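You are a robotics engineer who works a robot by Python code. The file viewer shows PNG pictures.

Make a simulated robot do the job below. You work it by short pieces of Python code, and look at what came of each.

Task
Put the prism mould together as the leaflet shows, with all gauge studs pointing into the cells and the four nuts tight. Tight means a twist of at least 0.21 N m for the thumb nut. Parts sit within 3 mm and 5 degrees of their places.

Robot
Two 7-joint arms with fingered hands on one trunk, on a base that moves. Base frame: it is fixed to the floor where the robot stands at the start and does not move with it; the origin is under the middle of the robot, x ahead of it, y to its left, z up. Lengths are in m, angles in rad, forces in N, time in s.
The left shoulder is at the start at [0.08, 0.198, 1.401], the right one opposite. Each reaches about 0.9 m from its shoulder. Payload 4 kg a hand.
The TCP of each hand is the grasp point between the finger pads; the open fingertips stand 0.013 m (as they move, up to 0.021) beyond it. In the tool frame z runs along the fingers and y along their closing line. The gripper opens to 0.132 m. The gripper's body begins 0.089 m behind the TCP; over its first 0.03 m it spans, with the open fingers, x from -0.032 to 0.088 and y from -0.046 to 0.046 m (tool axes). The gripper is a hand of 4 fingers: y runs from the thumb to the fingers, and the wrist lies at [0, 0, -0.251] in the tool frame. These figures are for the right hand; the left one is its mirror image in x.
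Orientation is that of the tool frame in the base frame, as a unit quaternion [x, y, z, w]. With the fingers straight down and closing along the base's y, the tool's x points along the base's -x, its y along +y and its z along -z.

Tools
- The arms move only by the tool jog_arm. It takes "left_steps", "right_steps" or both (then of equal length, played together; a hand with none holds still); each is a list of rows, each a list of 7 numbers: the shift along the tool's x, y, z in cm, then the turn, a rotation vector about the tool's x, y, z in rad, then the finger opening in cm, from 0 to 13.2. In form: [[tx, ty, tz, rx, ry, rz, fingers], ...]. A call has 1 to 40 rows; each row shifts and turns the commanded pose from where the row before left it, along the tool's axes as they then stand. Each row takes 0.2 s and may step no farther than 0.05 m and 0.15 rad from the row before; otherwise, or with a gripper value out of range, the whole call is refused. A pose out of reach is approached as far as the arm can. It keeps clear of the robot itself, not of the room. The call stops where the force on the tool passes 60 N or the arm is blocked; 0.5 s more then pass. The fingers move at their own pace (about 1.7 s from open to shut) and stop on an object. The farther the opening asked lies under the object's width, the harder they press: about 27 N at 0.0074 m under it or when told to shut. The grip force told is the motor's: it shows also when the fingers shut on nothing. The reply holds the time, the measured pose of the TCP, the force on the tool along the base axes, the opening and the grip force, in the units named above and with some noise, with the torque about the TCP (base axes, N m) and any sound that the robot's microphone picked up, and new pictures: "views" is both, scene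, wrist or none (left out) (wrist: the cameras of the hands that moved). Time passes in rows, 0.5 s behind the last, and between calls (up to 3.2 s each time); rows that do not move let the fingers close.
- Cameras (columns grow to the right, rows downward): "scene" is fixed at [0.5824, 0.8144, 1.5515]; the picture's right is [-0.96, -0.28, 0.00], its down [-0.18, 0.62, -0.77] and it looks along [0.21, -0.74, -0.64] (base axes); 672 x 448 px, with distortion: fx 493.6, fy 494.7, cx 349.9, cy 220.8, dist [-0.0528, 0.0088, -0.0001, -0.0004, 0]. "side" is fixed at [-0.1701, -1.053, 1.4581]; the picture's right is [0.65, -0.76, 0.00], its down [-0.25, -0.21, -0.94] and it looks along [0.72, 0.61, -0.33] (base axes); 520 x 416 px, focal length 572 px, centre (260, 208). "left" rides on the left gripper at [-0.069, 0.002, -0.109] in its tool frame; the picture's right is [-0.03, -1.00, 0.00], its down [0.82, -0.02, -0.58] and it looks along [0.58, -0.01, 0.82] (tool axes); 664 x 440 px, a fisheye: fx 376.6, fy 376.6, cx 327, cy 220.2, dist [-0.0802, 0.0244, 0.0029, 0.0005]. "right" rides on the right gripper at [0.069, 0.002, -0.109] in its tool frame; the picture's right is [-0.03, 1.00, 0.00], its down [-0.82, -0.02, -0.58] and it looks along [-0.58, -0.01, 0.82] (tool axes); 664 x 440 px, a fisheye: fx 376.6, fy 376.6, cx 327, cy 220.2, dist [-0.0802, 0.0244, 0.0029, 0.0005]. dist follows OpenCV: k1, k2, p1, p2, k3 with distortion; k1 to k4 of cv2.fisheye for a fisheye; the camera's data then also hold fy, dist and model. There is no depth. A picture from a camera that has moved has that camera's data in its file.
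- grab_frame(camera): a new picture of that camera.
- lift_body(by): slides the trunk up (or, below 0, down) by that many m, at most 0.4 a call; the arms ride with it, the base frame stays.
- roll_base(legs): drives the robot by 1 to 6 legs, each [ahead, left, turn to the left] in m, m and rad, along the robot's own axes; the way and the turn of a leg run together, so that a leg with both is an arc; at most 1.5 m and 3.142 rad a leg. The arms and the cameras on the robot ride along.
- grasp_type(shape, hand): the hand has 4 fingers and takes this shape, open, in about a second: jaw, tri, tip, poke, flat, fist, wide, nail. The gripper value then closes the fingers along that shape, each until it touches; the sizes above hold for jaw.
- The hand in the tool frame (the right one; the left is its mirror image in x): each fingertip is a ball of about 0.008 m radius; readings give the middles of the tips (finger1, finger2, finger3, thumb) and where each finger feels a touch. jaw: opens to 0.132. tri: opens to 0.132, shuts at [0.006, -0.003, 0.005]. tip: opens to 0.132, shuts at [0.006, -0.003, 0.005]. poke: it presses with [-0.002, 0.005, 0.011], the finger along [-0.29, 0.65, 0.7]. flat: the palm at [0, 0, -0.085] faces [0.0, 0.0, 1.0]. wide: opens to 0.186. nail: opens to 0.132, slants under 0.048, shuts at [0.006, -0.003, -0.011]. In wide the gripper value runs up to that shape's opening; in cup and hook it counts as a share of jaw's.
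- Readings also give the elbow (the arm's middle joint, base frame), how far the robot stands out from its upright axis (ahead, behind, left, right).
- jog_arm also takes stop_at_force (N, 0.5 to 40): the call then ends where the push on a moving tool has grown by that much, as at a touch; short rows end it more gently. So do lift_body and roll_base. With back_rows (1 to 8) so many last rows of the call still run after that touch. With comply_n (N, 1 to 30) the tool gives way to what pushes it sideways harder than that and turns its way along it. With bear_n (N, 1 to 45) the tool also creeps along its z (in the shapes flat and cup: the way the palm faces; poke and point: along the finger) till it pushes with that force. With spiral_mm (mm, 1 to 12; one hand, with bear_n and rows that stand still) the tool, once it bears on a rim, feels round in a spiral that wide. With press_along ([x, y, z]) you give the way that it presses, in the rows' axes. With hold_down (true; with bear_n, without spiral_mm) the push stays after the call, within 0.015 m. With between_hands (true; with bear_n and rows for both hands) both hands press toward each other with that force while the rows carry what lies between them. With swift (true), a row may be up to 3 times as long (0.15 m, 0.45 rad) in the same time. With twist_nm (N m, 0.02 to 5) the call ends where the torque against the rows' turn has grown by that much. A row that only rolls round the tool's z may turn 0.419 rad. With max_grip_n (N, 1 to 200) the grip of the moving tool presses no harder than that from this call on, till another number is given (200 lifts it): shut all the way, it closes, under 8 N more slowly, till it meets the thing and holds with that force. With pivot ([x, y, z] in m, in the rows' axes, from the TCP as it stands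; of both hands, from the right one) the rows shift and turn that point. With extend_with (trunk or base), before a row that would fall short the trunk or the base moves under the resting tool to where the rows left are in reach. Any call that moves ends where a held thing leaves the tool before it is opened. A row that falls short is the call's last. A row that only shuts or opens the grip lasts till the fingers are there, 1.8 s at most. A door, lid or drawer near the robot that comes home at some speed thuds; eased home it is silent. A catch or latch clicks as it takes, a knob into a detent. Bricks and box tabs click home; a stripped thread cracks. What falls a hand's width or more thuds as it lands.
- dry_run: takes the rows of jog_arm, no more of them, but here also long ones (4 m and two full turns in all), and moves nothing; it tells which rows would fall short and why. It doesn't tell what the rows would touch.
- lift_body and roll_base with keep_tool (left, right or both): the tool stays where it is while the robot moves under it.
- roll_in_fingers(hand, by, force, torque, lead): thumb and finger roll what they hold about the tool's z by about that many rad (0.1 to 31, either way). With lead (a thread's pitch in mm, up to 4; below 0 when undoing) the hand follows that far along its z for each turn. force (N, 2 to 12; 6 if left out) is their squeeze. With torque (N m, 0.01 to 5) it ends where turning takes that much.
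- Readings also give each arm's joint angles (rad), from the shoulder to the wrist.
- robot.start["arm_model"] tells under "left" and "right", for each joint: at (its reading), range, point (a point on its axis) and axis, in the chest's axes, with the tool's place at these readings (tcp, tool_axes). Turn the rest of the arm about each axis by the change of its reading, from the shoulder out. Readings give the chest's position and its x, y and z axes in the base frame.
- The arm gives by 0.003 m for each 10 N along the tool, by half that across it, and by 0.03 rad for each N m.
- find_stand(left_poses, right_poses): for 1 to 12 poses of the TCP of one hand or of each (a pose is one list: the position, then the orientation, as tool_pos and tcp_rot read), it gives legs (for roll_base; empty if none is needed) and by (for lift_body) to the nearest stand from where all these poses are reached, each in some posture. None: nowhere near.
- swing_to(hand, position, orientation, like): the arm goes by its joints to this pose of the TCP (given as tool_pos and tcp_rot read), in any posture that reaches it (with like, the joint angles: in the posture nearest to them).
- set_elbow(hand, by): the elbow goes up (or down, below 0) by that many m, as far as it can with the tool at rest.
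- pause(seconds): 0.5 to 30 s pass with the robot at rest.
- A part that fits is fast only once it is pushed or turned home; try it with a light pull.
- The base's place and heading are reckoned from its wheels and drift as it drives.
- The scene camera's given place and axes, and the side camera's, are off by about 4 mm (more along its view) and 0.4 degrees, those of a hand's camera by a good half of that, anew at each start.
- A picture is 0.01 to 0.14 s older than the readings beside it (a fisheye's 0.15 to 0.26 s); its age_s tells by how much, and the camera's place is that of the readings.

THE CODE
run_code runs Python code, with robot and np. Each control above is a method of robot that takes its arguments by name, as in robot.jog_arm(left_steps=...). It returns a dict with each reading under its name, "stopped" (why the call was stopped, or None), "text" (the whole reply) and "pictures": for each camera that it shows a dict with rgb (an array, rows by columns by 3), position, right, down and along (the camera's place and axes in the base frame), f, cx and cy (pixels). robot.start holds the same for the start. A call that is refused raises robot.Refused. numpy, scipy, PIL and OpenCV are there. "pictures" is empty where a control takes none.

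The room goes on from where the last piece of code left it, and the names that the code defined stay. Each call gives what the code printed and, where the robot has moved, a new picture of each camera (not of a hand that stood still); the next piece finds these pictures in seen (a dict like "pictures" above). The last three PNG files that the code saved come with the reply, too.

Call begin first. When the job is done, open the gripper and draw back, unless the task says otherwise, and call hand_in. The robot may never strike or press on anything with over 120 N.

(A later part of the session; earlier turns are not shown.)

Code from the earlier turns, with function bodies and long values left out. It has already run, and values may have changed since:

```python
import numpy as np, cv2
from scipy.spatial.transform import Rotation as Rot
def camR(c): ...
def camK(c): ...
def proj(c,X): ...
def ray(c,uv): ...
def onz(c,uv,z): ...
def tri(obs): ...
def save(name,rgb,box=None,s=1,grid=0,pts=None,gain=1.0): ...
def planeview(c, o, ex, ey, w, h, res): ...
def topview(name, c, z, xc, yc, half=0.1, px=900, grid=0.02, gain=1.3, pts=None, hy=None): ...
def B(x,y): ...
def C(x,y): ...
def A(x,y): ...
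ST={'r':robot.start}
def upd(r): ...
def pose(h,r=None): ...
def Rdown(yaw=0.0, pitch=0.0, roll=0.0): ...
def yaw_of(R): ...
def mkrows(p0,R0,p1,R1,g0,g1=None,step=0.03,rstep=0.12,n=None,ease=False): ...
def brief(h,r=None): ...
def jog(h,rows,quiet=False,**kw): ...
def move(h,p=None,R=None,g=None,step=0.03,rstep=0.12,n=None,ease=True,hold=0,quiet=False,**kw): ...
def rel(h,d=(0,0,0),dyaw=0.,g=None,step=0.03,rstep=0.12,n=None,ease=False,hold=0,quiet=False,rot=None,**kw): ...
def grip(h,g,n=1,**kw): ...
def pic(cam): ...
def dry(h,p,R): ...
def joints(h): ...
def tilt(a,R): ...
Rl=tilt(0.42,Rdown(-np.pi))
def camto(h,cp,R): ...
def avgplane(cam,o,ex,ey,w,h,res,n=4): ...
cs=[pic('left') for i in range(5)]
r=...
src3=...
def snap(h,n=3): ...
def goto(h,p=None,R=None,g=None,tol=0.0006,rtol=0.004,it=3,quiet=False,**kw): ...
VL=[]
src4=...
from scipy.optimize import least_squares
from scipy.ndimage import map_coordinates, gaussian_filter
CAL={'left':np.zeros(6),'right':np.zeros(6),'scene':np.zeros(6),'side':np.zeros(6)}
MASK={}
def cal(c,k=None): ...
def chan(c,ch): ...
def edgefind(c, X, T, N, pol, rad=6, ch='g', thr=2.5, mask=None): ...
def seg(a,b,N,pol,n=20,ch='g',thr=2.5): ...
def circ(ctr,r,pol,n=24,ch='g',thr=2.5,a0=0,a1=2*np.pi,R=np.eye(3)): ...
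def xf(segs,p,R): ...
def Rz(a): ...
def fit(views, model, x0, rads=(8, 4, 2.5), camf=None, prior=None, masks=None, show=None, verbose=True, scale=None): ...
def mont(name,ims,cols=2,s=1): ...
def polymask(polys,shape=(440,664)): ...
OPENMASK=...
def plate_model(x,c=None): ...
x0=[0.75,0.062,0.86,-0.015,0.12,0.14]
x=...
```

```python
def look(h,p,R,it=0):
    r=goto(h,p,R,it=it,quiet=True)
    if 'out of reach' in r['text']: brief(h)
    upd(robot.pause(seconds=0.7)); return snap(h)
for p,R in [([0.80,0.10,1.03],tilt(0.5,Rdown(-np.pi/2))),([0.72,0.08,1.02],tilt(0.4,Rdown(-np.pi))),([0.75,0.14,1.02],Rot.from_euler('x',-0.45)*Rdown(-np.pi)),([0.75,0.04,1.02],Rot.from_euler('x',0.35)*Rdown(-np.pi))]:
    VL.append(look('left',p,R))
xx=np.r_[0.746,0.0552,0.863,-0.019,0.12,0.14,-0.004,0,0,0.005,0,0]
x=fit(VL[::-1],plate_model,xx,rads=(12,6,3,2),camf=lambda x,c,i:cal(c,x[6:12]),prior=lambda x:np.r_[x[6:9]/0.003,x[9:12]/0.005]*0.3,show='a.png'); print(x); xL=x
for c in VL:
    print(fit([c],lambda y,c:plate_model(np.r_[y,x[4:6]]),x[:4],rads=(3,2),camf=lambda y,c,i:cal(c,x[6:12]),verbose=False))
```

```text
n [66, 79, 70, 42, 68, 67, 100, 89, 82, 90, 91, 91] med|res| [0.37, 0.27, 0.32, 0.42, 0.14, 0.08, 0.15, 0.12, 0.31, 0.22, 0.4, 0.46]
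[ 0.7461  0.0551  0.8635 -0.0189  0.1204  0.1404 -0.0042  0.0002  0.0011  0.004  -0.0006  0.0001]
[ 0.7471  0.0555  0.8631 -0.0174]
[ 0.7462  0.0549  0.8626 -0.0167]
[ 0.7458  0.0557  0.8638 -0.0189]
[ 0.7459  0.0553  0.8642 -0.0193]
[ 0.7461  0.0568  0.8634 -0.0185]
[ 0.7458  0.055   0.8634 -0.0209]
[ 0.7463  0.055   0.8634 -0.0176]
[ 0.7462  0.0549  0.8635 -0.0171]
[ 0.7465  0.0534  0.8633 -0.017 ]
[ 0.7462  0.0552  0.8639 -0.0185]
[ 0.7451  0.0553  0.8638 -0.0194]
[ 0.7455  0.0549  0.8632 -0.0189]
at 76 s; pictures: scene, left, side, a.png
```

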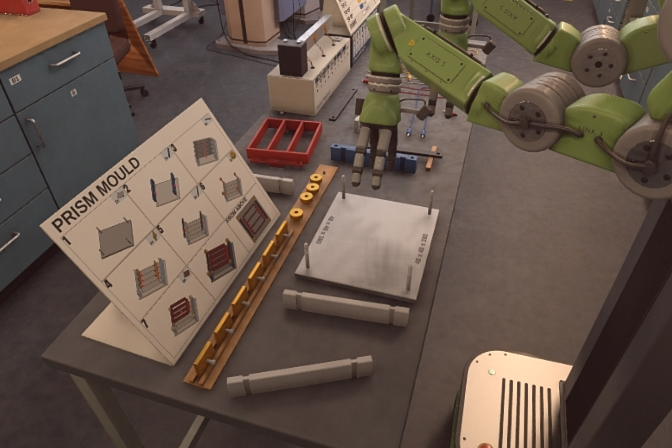

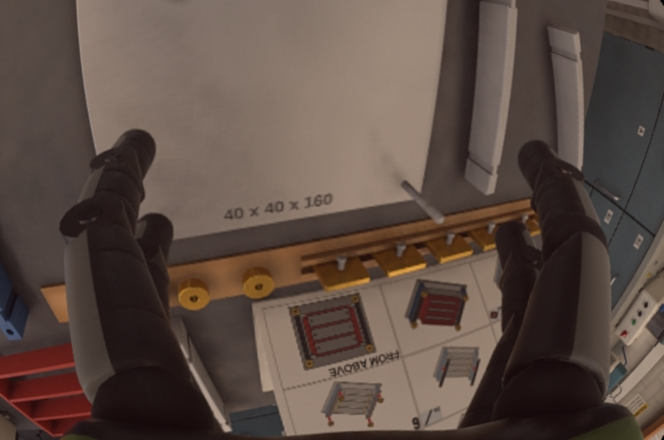

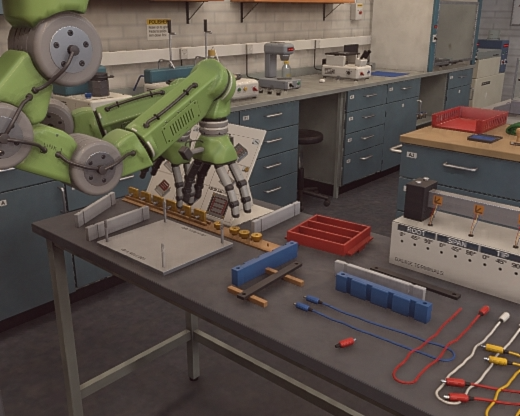

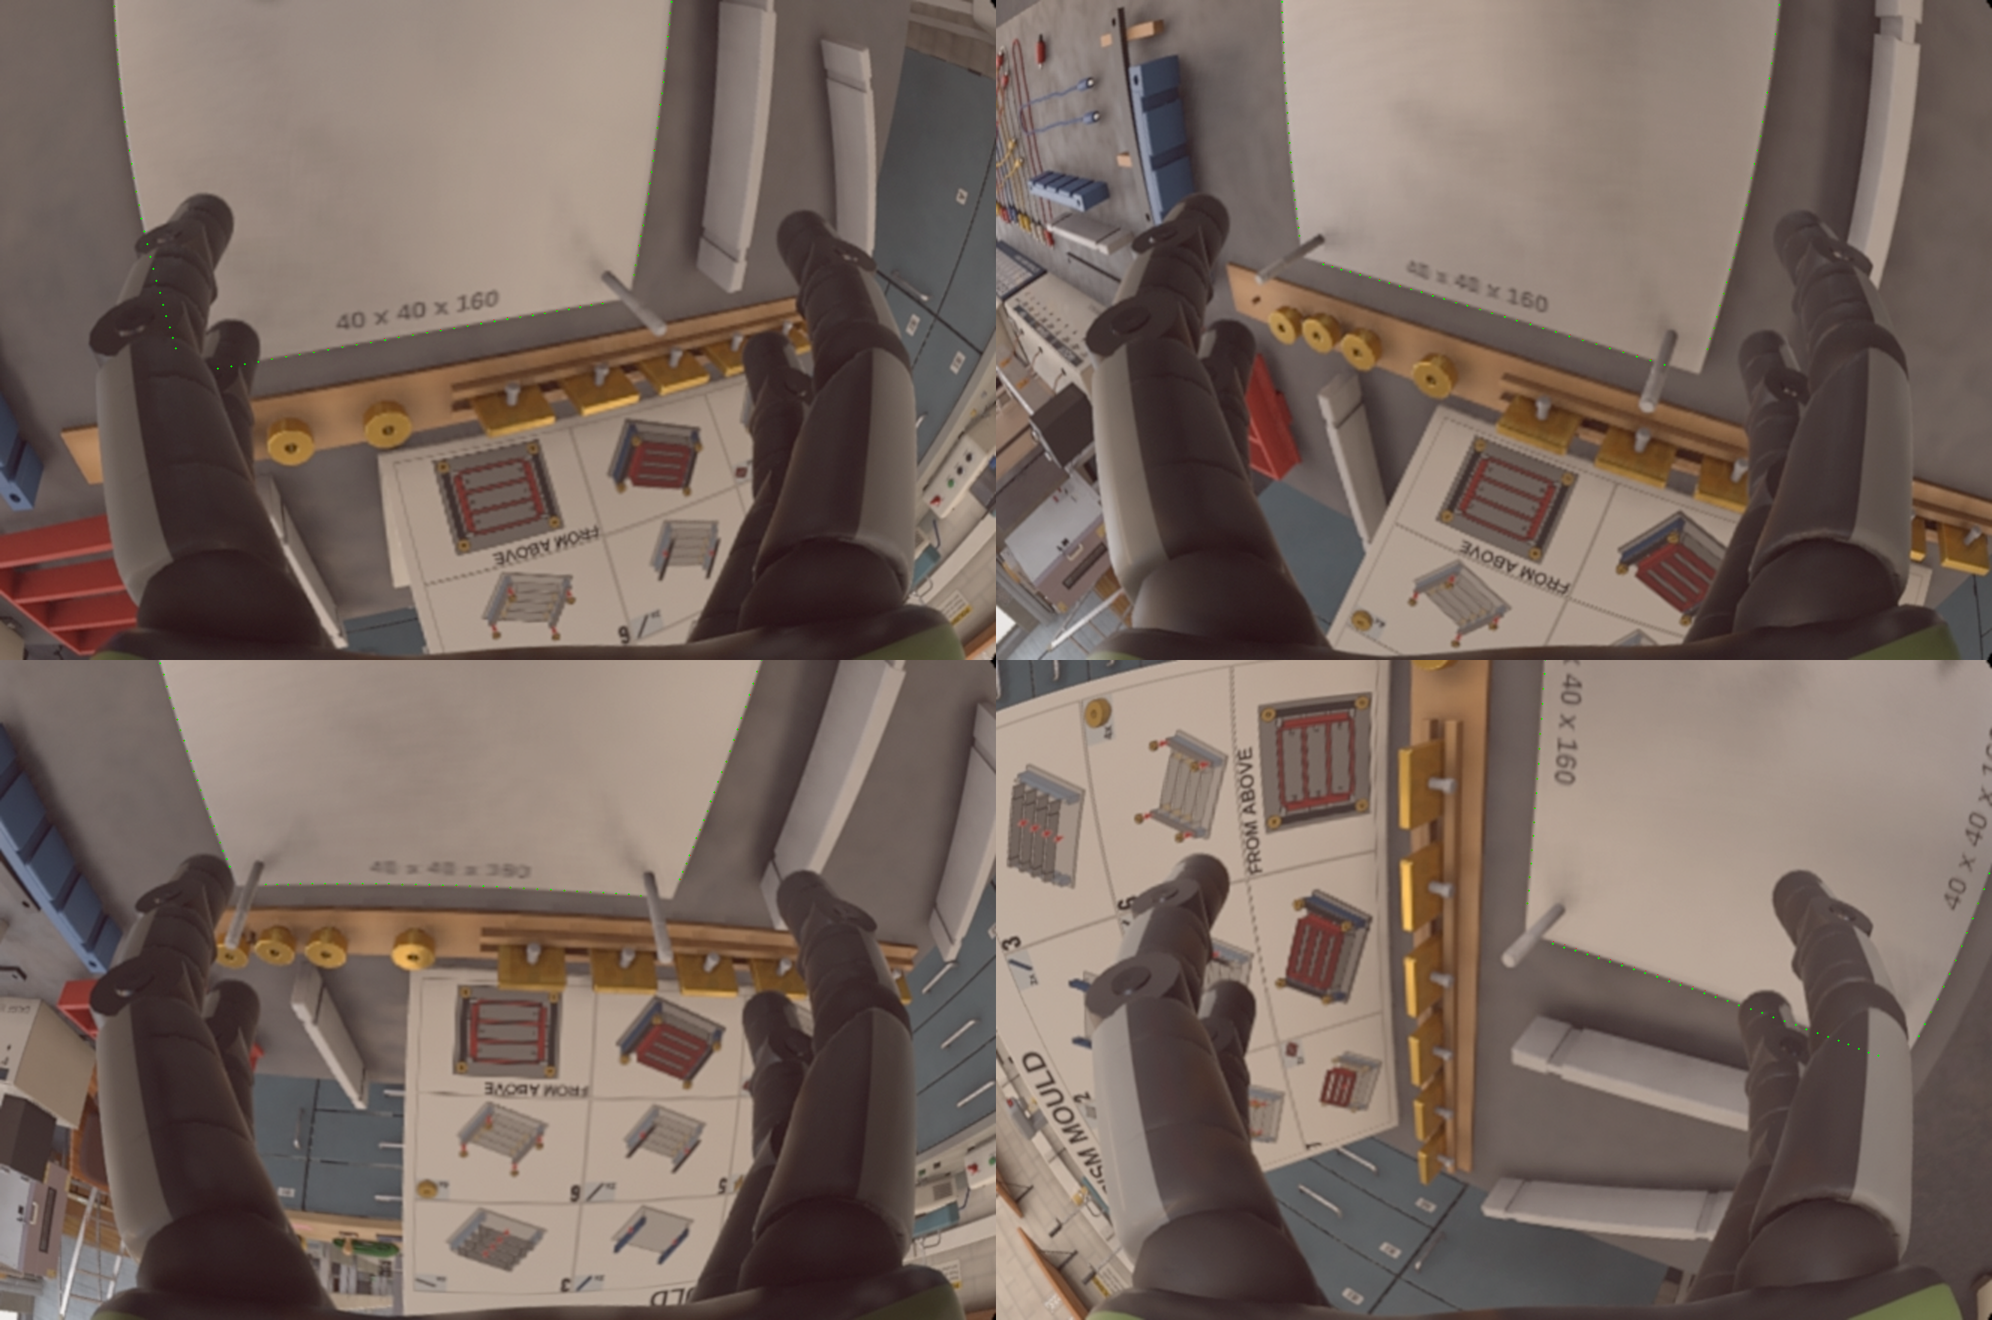

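```python
CAL['left']=xL[6:12].copy()
PL=xL[:4].copy()
V2=[]
for p,R in [([0.76,0.26,0.97],Rdown(-np.pi)),([0.86,0.26,0.95],Rdown(-np.pi)),([0.78,0.25,0.97],Rdown(-np.pi/2)),([0.90,0.13,0.94],Rdown(-np.pi)),([0.90,0.03,0.94],Rdown(-np.pi))]:
    V2.append(look('left',p,R))
mont('a.png',[c['rgb'] for c in V2[:4]],2,s=1.3)
c=cal(V2[3]); 
save('b.png',c['rgb'],s=2,gain=1.4,pts=proj(c,c['tp']+c['tR'].apply(c['tips'])))
```

```text
at 94 s; pictures: scene, left, side, a.png, b.png
```

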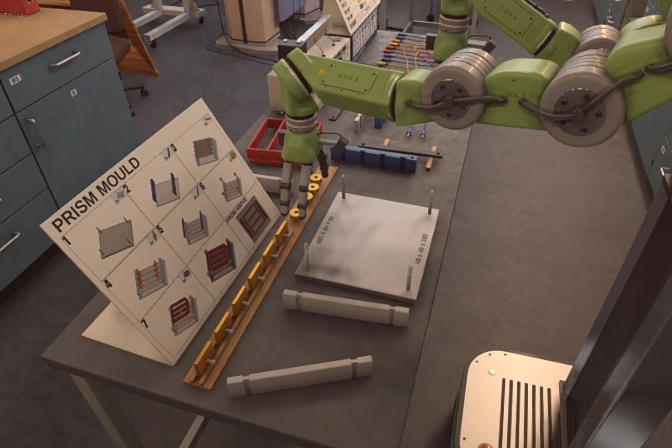

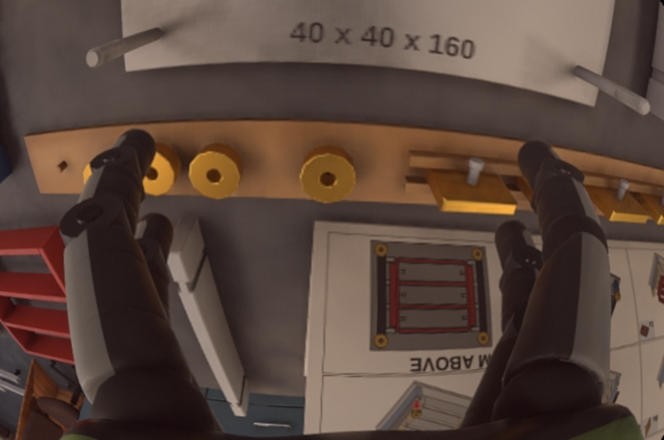

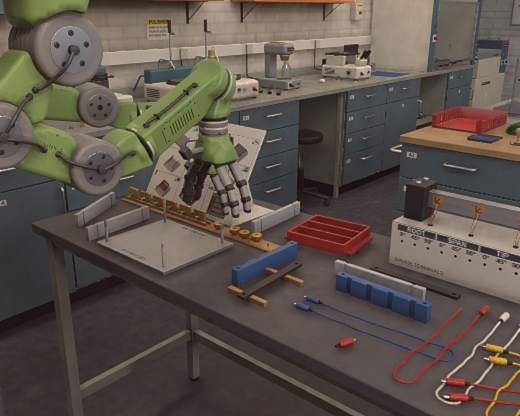

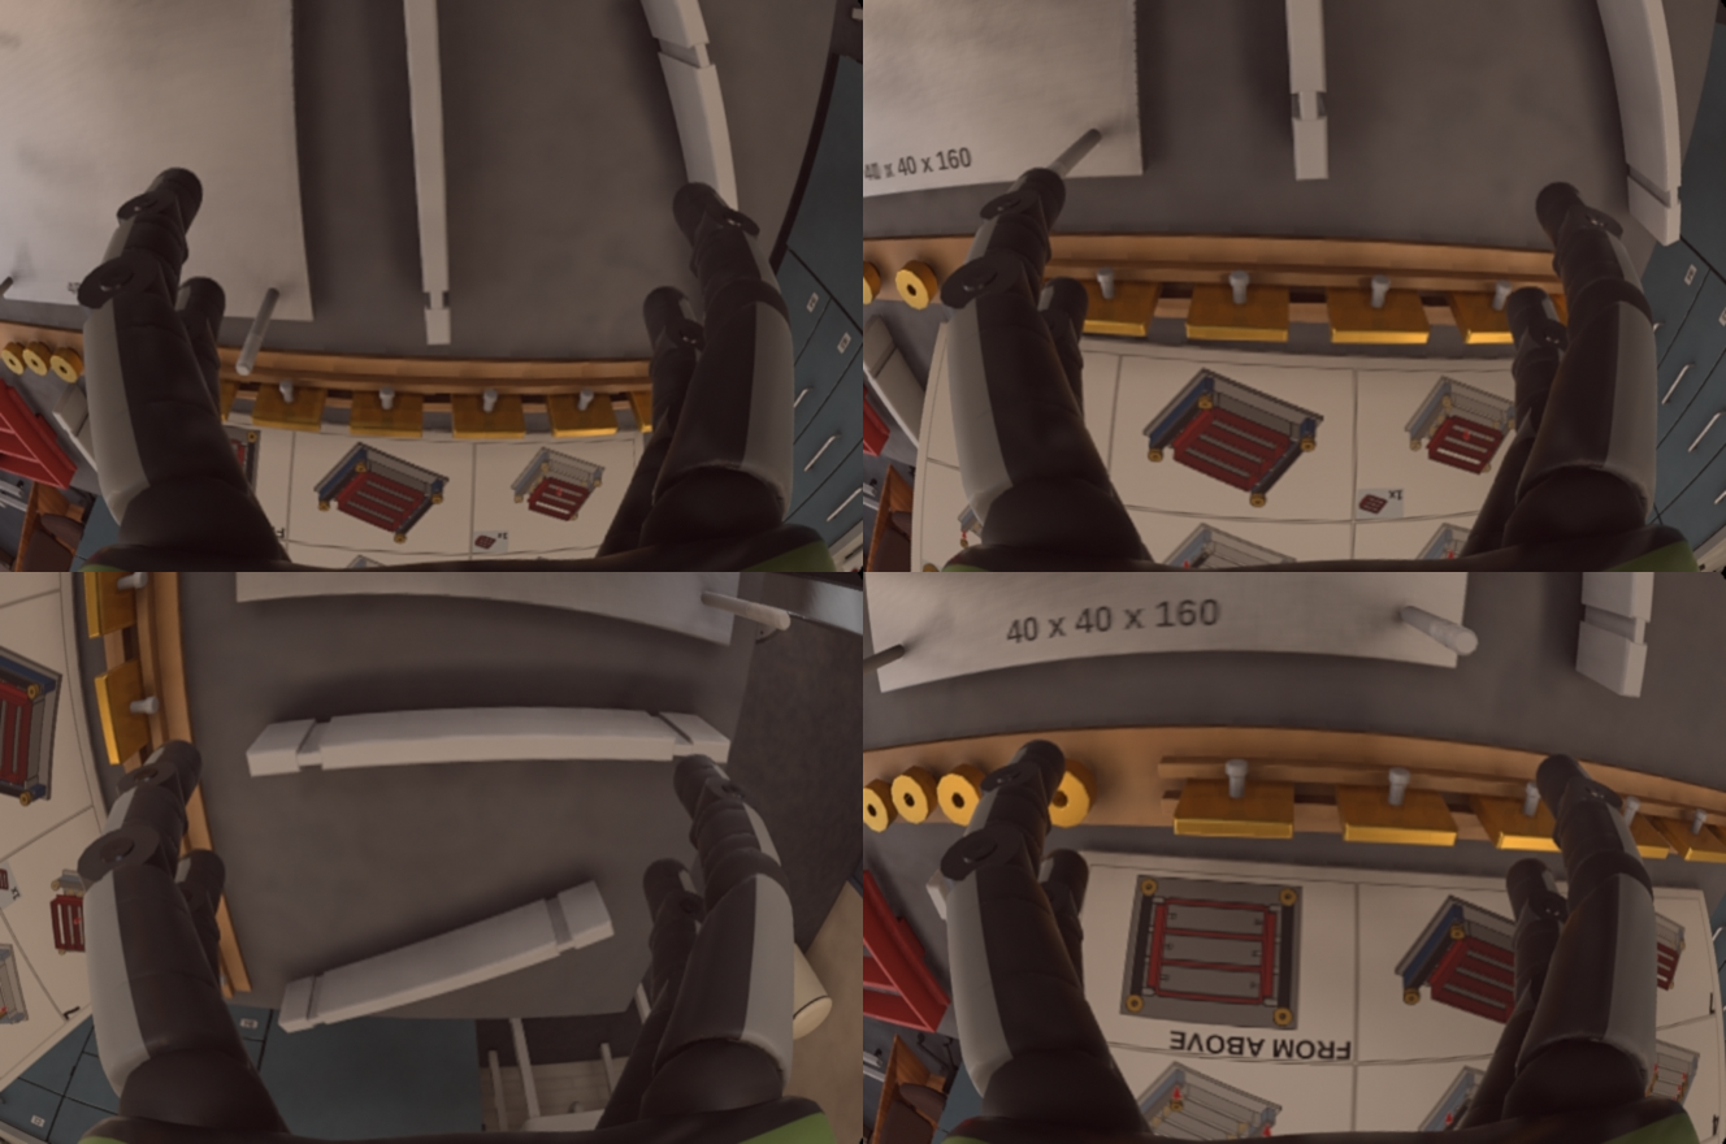

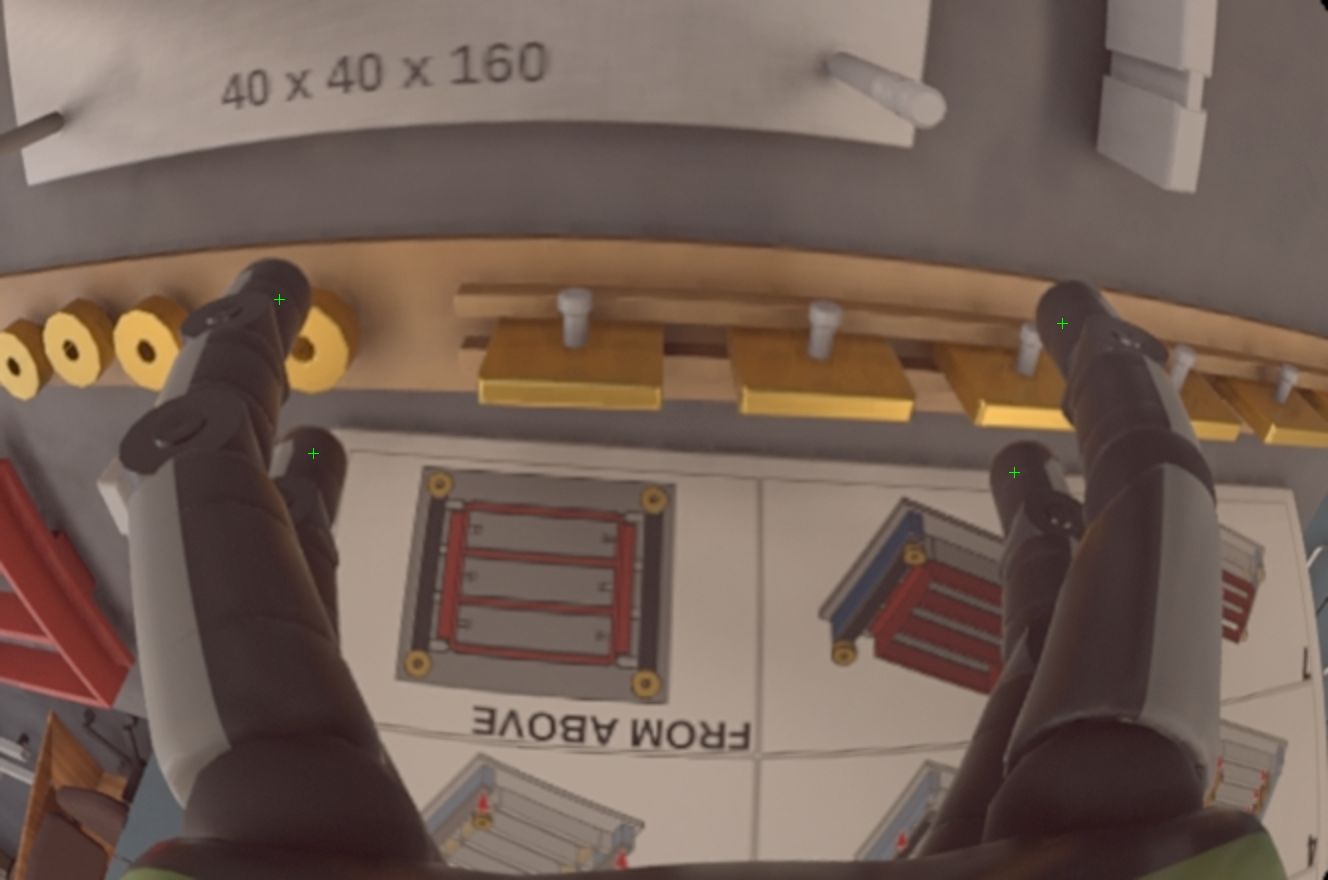

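```python
def div_model(x,c=None,slots=True):
    cx,cy,z,yaw,L,t=x[:6]
    S=[]
    for s in(1,-1):
        S.append(seg([-0.072,s*t,0],[0.072,s*t,0],[0,s,0],-1,16))
        for e in(1,-1): S.append(seg([e*0.093,s*t,0],[e*(0.108),s*t,0],[0,s,0],-1,3))
        S.append(seg([s*L,-0.003,0],[s*L,0.003,0],[s,0,0],-1,4))
    return xf(S,[cx,cy,z],Rz(yaw))
ims=[topview(None,cal(V2[i]),0.8935,0.76,0.258,half=0.13,hy=0.03,px=1300,grid=0.01) for i in (0,1,2)]+[topview(None,cal(VL[i]),0.8935,0.76,0.258,half=0.13,hy=0.03,px=1300,grid=0.01) for i in (1,6)]
mont('a.png',ims,5)
ims=[topview(None,cal(V2[i]),0.9,0.925,0.1,half=0.03,hy=0.13,px=1300,grid=0.01) for i in (1,3,4)]
mont('b.png',ims,1)
```

```text
at 94 s; pictures: a.png, b.png
```

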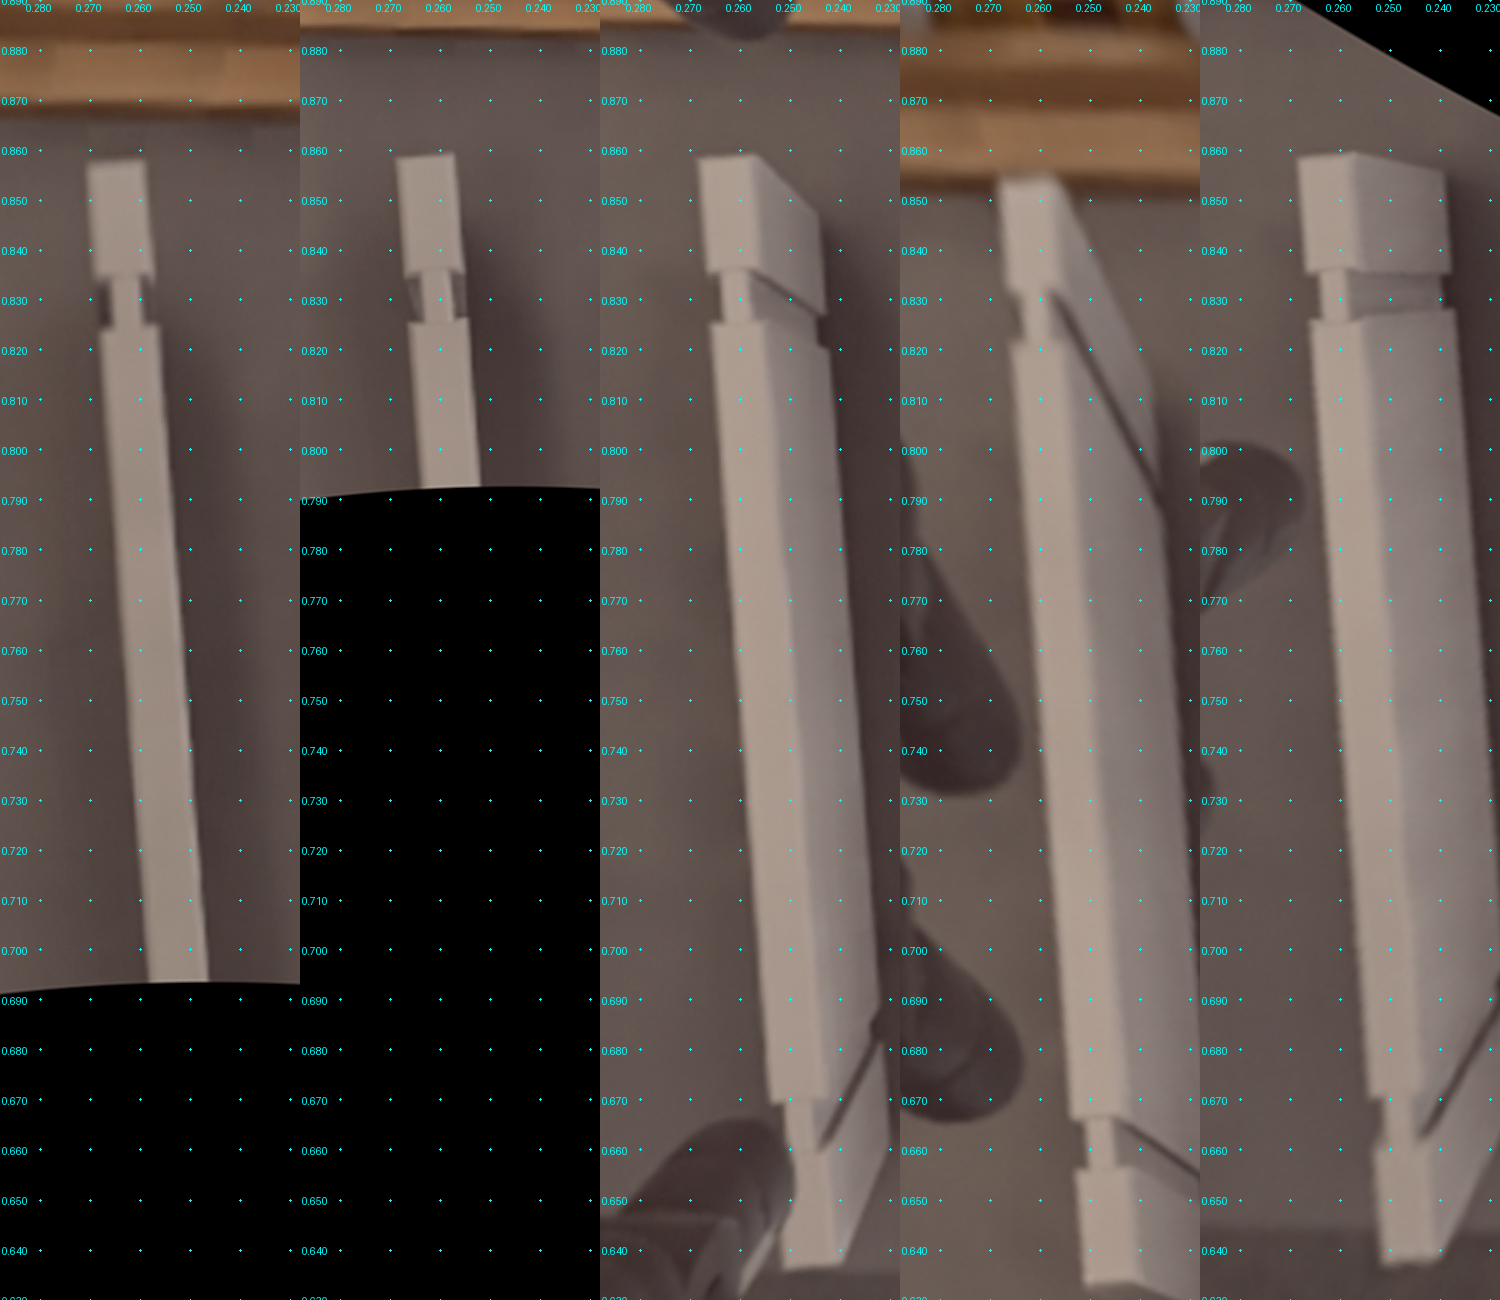

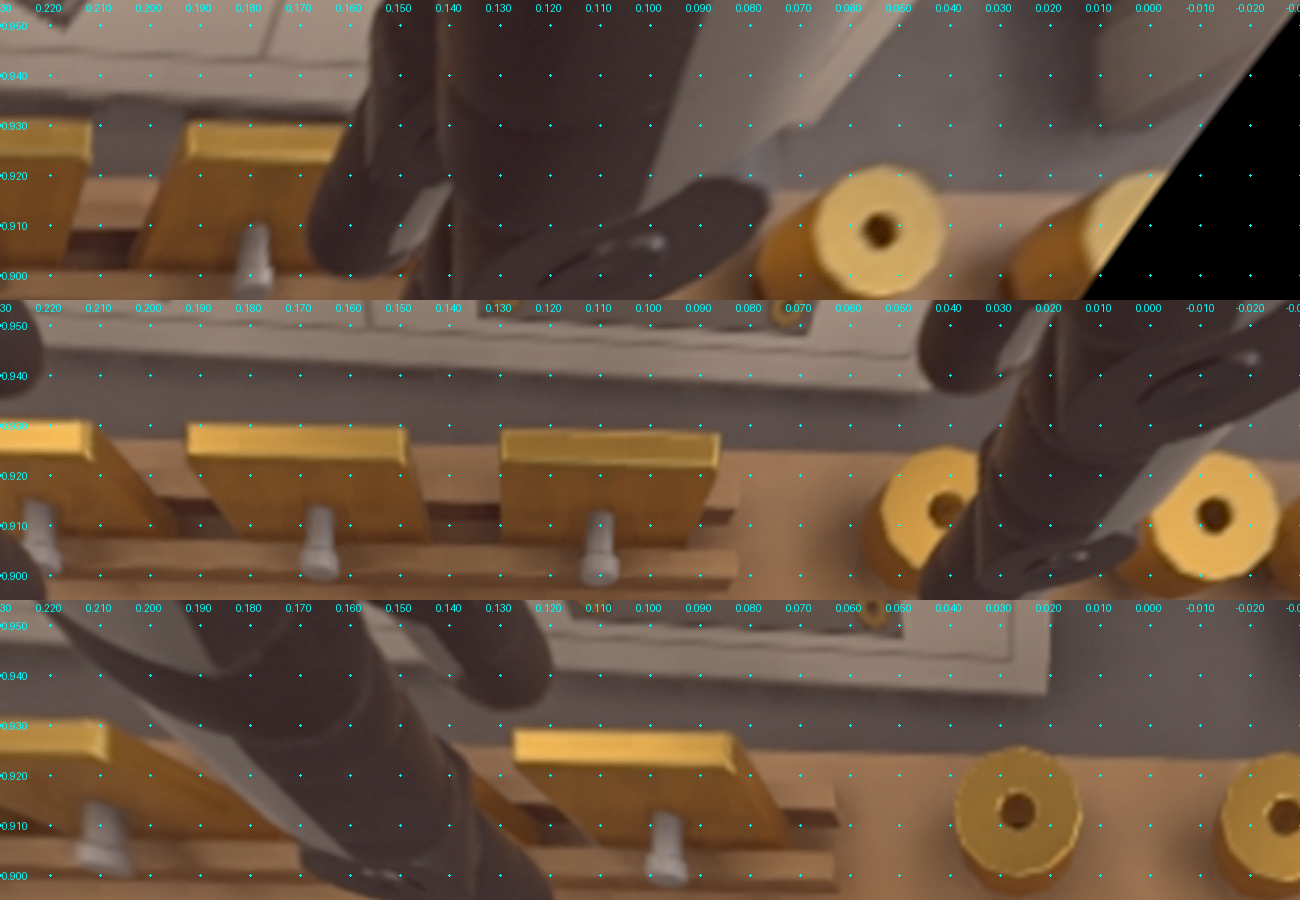

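```python
move('left',[0.85,0.10,1.06],Rdown(-np.pi),quiet=True)
move('left',[0.72,0.42,1.06],Rdown(-np.pi+0.4),quiet=True)
move('left',[0.48,0.63,1.06],Rdown(-np.pi+1.1))
print(joints('left'),joints('right'))
VR=[]
for p,R in [([0.70,0.0,1.03],Rdown(0)),([0.74,0.06,1.0],Rdown(0)),([0.76,0.10,1.03],Rdown(-np.pi/2)),([0.80,0.03,1.02],tilt(0.4,Rdown(-np.pi/2))),([0.74,0.06,1.02],tilt(0.4,Rdown(0))),([0.74,0.10,1.02],Rot.from_euler('x',0.35)*Rdown(0)),([0.75,0.0,1.03],Rdown(np.pi/2)),([0.80,0.04,1.03],Rdown(np.pi*0.9)),([0.75,0.02,1.0],Rdown(np.pi/2))]:
    VR.append(look('right',p,R)); print(joints('right'))
xx=np.r_[0.746,0.0552,0.863,-0.019,0.12,0.14,0,0,0,0,0,0]
x=fit(VR,plate_model,xx,rads=(14,8,4,2),camf=lambda x,c,i:cal(c,x[6:12]),prior=lambda x:np.r_[x[6:9]/0.003,x[9:12]/0.005]*0.3,show='a.png'); print(x); xR=x
for c in VR:
    print(fit([c],lambda y,c:plate_model(np.r_[y,x[4:6]]),x[:4],rads=(3,2),camf=lambda y,c,i:cal(c,x[6:12]),verbose=False))
```

```text
left t 103.4 pos [0.4819 0.6321 1.0613] yaw -116.9 z [ 0.003 -0.005 -1.   ] F [0.0, 0.4, -0.3] T [0.0, -0.01, 0.0] gap 0.1317 grip 0.2 stop None
    left joints allow a turn about the tool's z of: [2.443, -3.84]
[ 1.253 -0.058  1.422  0.586  1.031 -2.552 -0.696] [ 0.099 -0.777  1.663  1.185  1.834  2.876  0.161]
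[-0.492 -0.267  1.288  0.962  2.054  2.628  0.976]
[-0.567  0.096  0.934  0.874  2.196  2.45   1.192]
[-0.611  0.387  0.571  1.04   2.04   2.644  2.648]
[-0.557  0.141  0.482  1.501  2.14   2.22   2.833]
[-0.7   -0.075  0.73   1.457  2.079  2.239  1.368]
[-0.482  0.143  0.641  1.274  2.56   2.391  1.276]
[-0.442 -0.042  1.189  0.787  2.152  2.513 -0.552]
[-0.473  0.253  1.1    0.454  2.33   2.257 -1.602]
[-0.482  0.012  1.047  0.833  2.213  2.428 -0.45 ]
n [79, 67, 89, 54, 68, 64, 84, 99, 87] med|res| [0.14, 0.4, 0.24, 0.28, 0.29, 0.12, 0.93, 0.17, 1.41]
[ 0.7465  0.0559  0.8641 -0.0238  0.1189  0.1392 -0.0026  0.0009  0.0017  0.0024 -0.0005  0.0035]
[ 0.7462  0.0562  0.8646 -0.0243]
[ 0.7477  0.0561  0.8642 -0.0264]
[ 0.7462  0.0559  0.8643 -0.0244]
[ 0.7463  0.0553  0.8645 -0.0223]
[ 0.7468  0.0559  0.8636 -0.0242]
[ 0.7464  0.056   0.8642 -0.0219]
[ 0.7476  0.0556  0.8659 -0.0237]
[ 0.7463  0.0556  0.8637 -0.0227]
[ 0.7479  0.055   0.8641 -0.0229]
at 136 s; pictures: scene, right, left, side, a.png
```

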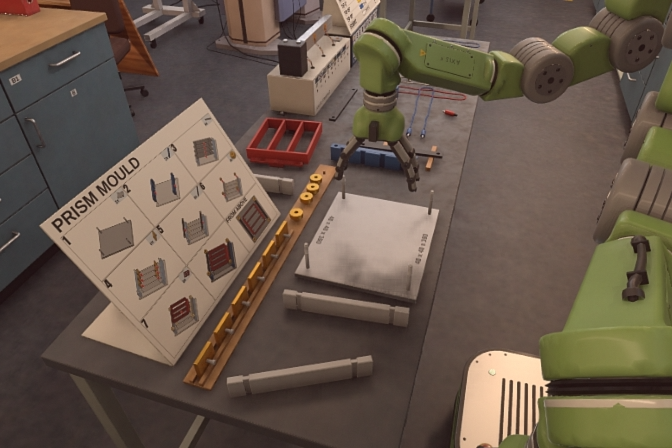

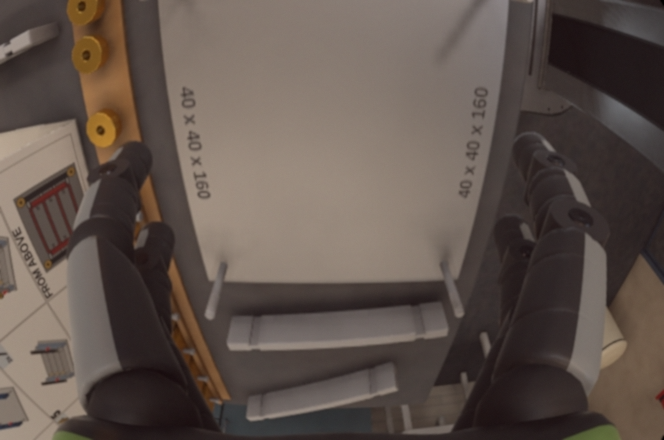

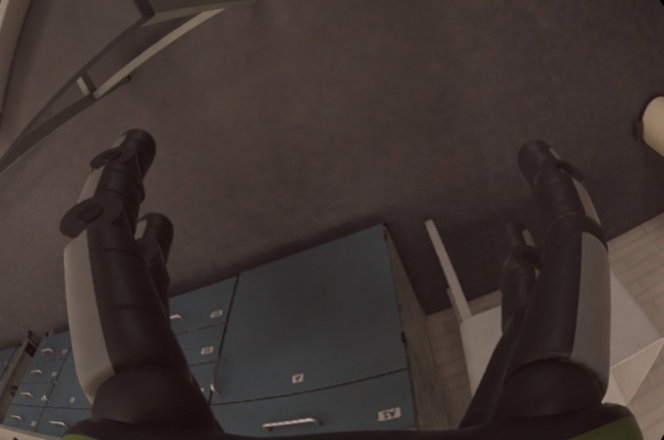

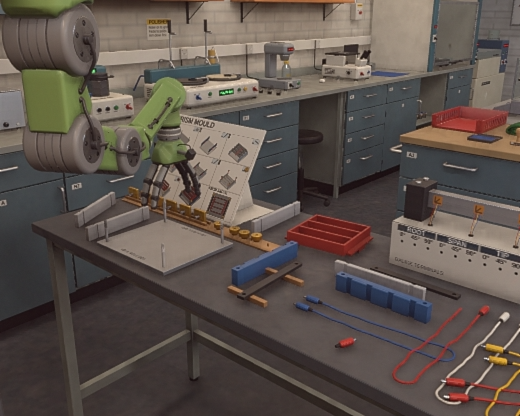

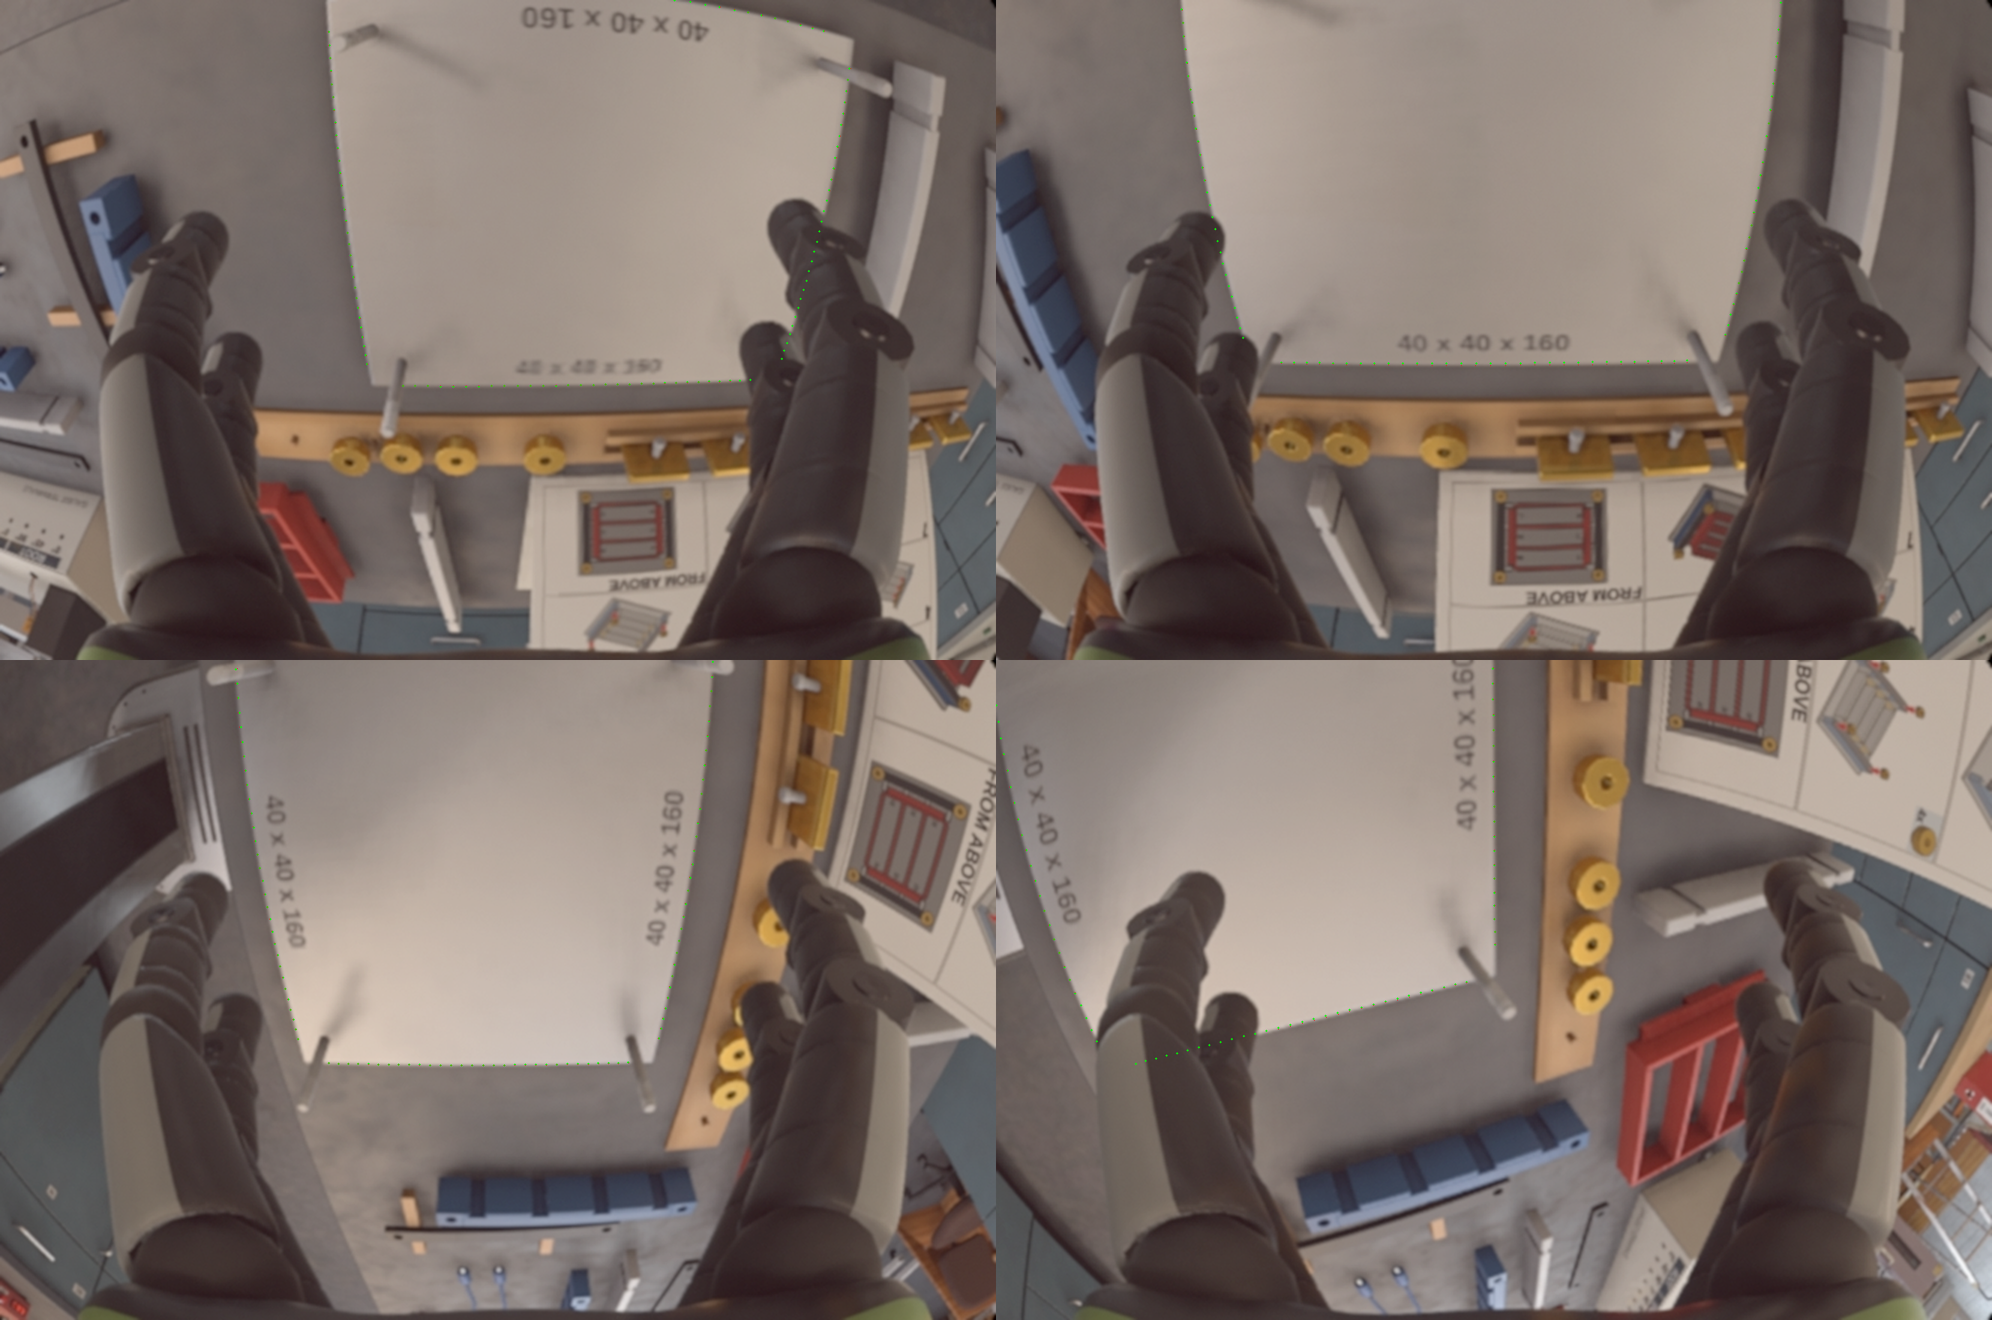

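```python
src5=r'''
def nudge(c,k):
    # shift (base axes) and turn about the tcp
    d=dict(c); R=Rot.from_rotvec(k[3:6]); o=c.get('tp',c['position'])
    d['position']=o+R.apply(c['position']-o)+k[:3]
    for a in('right','down','along'): d[a]=R.apply(c[a])
    d['raw']=c.get('raw',c)
    return d
def cyl(c,p,z0,z1,r,pol=0,n=6,ch='g',thr=2.0):
    v=np.array(p[:2])-c['position'][:2]; D=np.linalg.norm(v); v/=D; nn=np.array([-v[1],v[0]])
    s=min(r/D,0.99); S=[]
    for g in(1,-1):
        m=g*nn*np.sqrt(1-s*s)-v*s; q=np.array(p[:2])+m*r
        S.append(seg([*q,z0],[*q,z1],[*m,0],pol,n,ch,thr))
    return S
'''
open('util5.py','w').write(src5); exec(src5)
PA=[0.1201,0.1401]
res={}
for h,V,x0 in(('left',VL,xL),('right',VR,xR)):
    n=len(V)
    xx=np.r_[x0[:4],x0[6:12],np.zeros(6*n)]
    sig=np.r_[[0.003]*3,[0.005]*3,np.tile([0.0006]*3+[0.0015]*3,n)]
    camf=lambda x,c,i:nudge(cal(c,x[4:10]),x[10+6*i:16+6*i])
    x=fit(V,lambda x,c:plate_model(np.r_[x[:4],PA]),xx,rads=(4,2.5),camf=camf,prior=lambda x:x[4:]/sig*0.5)
    print(h,x[:10]); print(x[10:].reshape(-1,6)); CAL[h]=x[4:10].copy(); res[h]=(x,[camf(x,c,i) for i,c in enumerate(V)])
x,cams=res['left']
for c in cams: c['cam']='left'
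ims=[]
for sx,sy in[(1,1),(1,-1),(-1,1),(-1,-1)]:
    p=x[:3]+Rz(x[3]).apply([sx*.1,sy*.118,0.064])
    for c in [cams[i] for i in (0,2,4,5,1,7)]:
        ims.append(topview(None,c,p[2],p[0],p[1],half=0.015,px=240,grid=0,pts=p))
mont('a.png',ims,6)
```

```text
n [91, 91, 90, 82, 88, 100, 67, 68, 44, 69, 79, 66] med|res| [0.08, 0.09, 0.09, 0.05, 0.06, 0.06, 0.04, 0.06, 0.06, 0.07, 0.06, 0.07]
left [ 0.746   0.0552  0.8643 -0.0189 -0.0041  0.0004  0.0009  0.0031 -0.001   0.0006]
[[-0.0014 -0.0003  0.0004  0.0003 -0.     -0.0007]
 [ 0.0002  0.0004  0.0009 -0.0003  0.0002 -0.0013]
 [ 0.0001 -0.0004 -0.0005 -0.0003 -0.0001  0.0004]
 [-0.0002 -0.0001 -0.0006 -0.0003  0.0003  0.0006]
 [-0.0002 -0.0013 -0.0001 -0.0006 -0.0004  0.0002]
 [ 0.0003  0.0003  0.      0.0004  0.0001  0.0019]
 [ 0.0001  0.0002  0.0003 -0.0003 -0.     -0.0004]
 [-0.0001  0.0002 -0.      0.0003  0.0001 -0.0009]
 [-0.0002  0.0015  0.0001  0.0005  0.0002 -0.0005]
 [-0.0002 -0.0001 -0.0002  0.0002  0.0006  0.0002]
 [ 0.0005 -0.0003 -0.0002 -0.0007 -0.0002  0.0004]
 [ 0.0001  0.0002  0.0004  0.0008 -0.0004  0.0006]]
n [79, 68, 89, 54, 68, 64, 88, 98, 88] med|res| [0.07, 0.04, 0.03, 0.05, 0.05, 0.05, 0.05, 0.06, 0.04]
right [ 0.7463  0.0557  0.8623 -0.0208 -0.0016 -0.0016  0.0004 -0.0019 -0.0024 -0.0004]
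[[ 0.     -0.0008 -0.0002 -0.0003 -0.0029  0.0003]
 [-0.0002 -0.0001 -0.0002 -0.0011  0.0005  0.0005]
 [ 0.0002  0.0003  0.0006  0.0003 -0.0001  0.0006]
 [ 0.0001  0.0001 -0.     -0.0002 -0.0004  0.0002]
 [ 0.0002  0.0001  0.001   0.0002 -0.      0.0002]
 [ 0.001  -0.0002 -0.0006  0.0001  0.     -0.0005]
 [-0.0013 -0.0005 -0.0009 -0.0006  0.0001  0.0001]
 [-0.0001  0.0001  0.0001 -0.0001  0.0024 -0.0013]
 [-0.0017  0.0002  0.0006  0.0003 -0.0003 -0.0012]]
at 136 s; pictures: a.png
```

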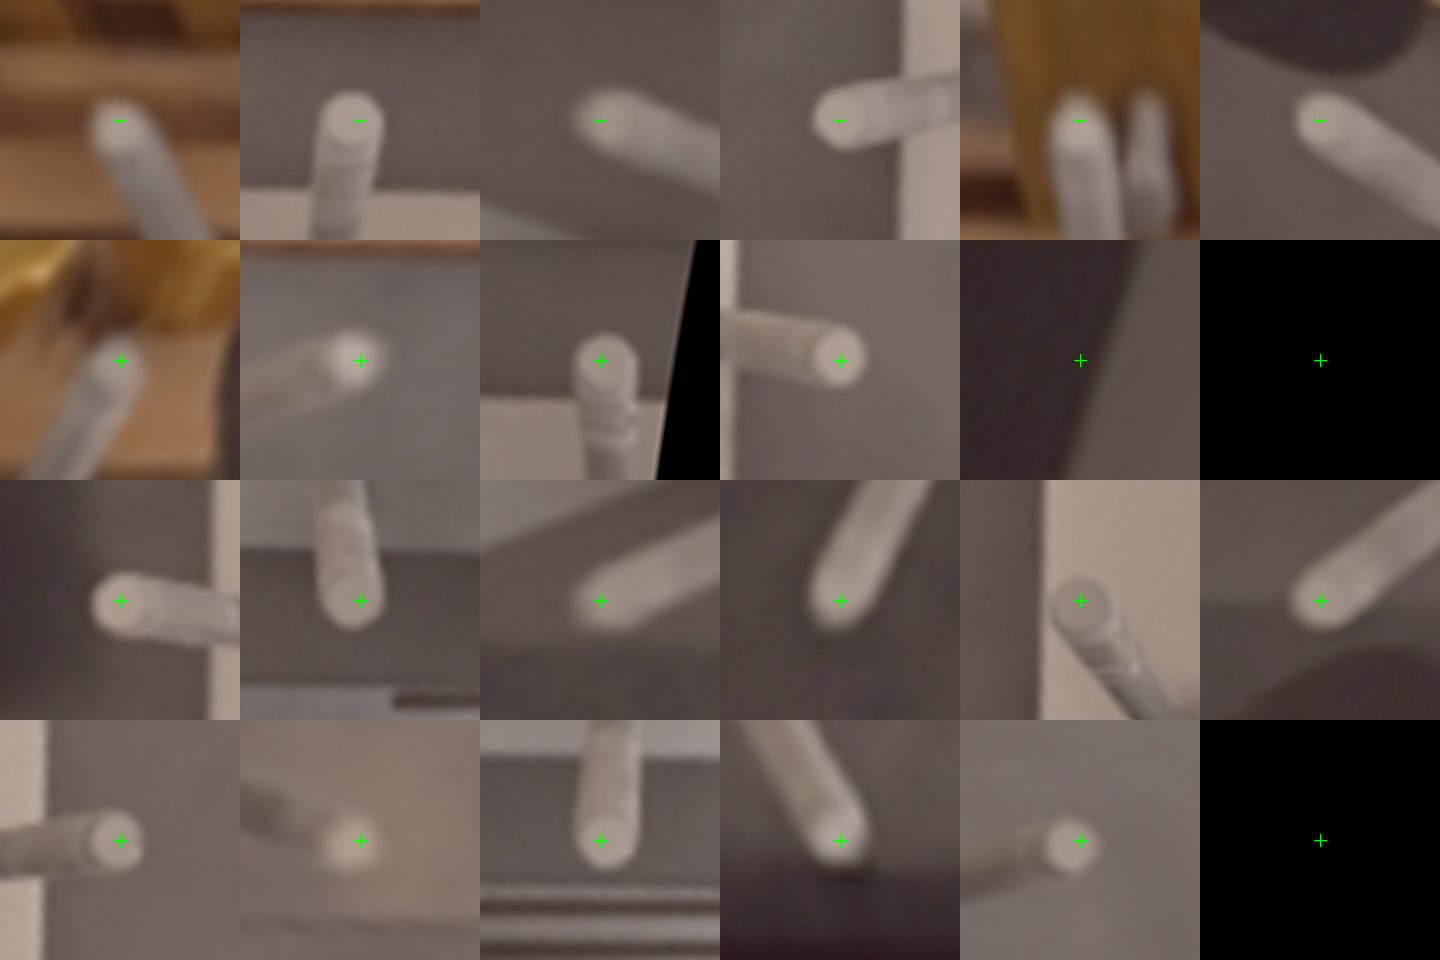

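```python
PL=res['right'][0][:4].copy()
V3=[]
goto('right',[0.78,-0.1,1.03],Rdown(0.5),it=0,quiet=True)
for p,R in [([0.76,-0.225,0.99],Rdown(0)),([0.86,-0.225,0.97],Rdown(0)),([0.81,-0.20,0.99],Rdown(-np.pi/2)),([0.81,-0.225,0.99],Rdown(0))]:
    V3.append(look('right',p,R)); print(joints('right'))
ims=[topview(None,cal(c),0.891,0.81,-0.225,half=0.13,hy=0.035,px=1300,grid=0.01) for c in V3]
mont('a.png',ims,4)
```

```text
[ 0.066 -0.112  0.922  1.155  2.1    2.574  0.461]
[0.054 0.389 0.525 0.911 2.302 2.3   0.675]
[0.01  0.239 0.499 1.258 2.049 2.646 2.033]
[0.059 0.124 0.777 1.035 2.152 2.506 0.524]
at 154 s; pictures: scene, right, side, a.png
```

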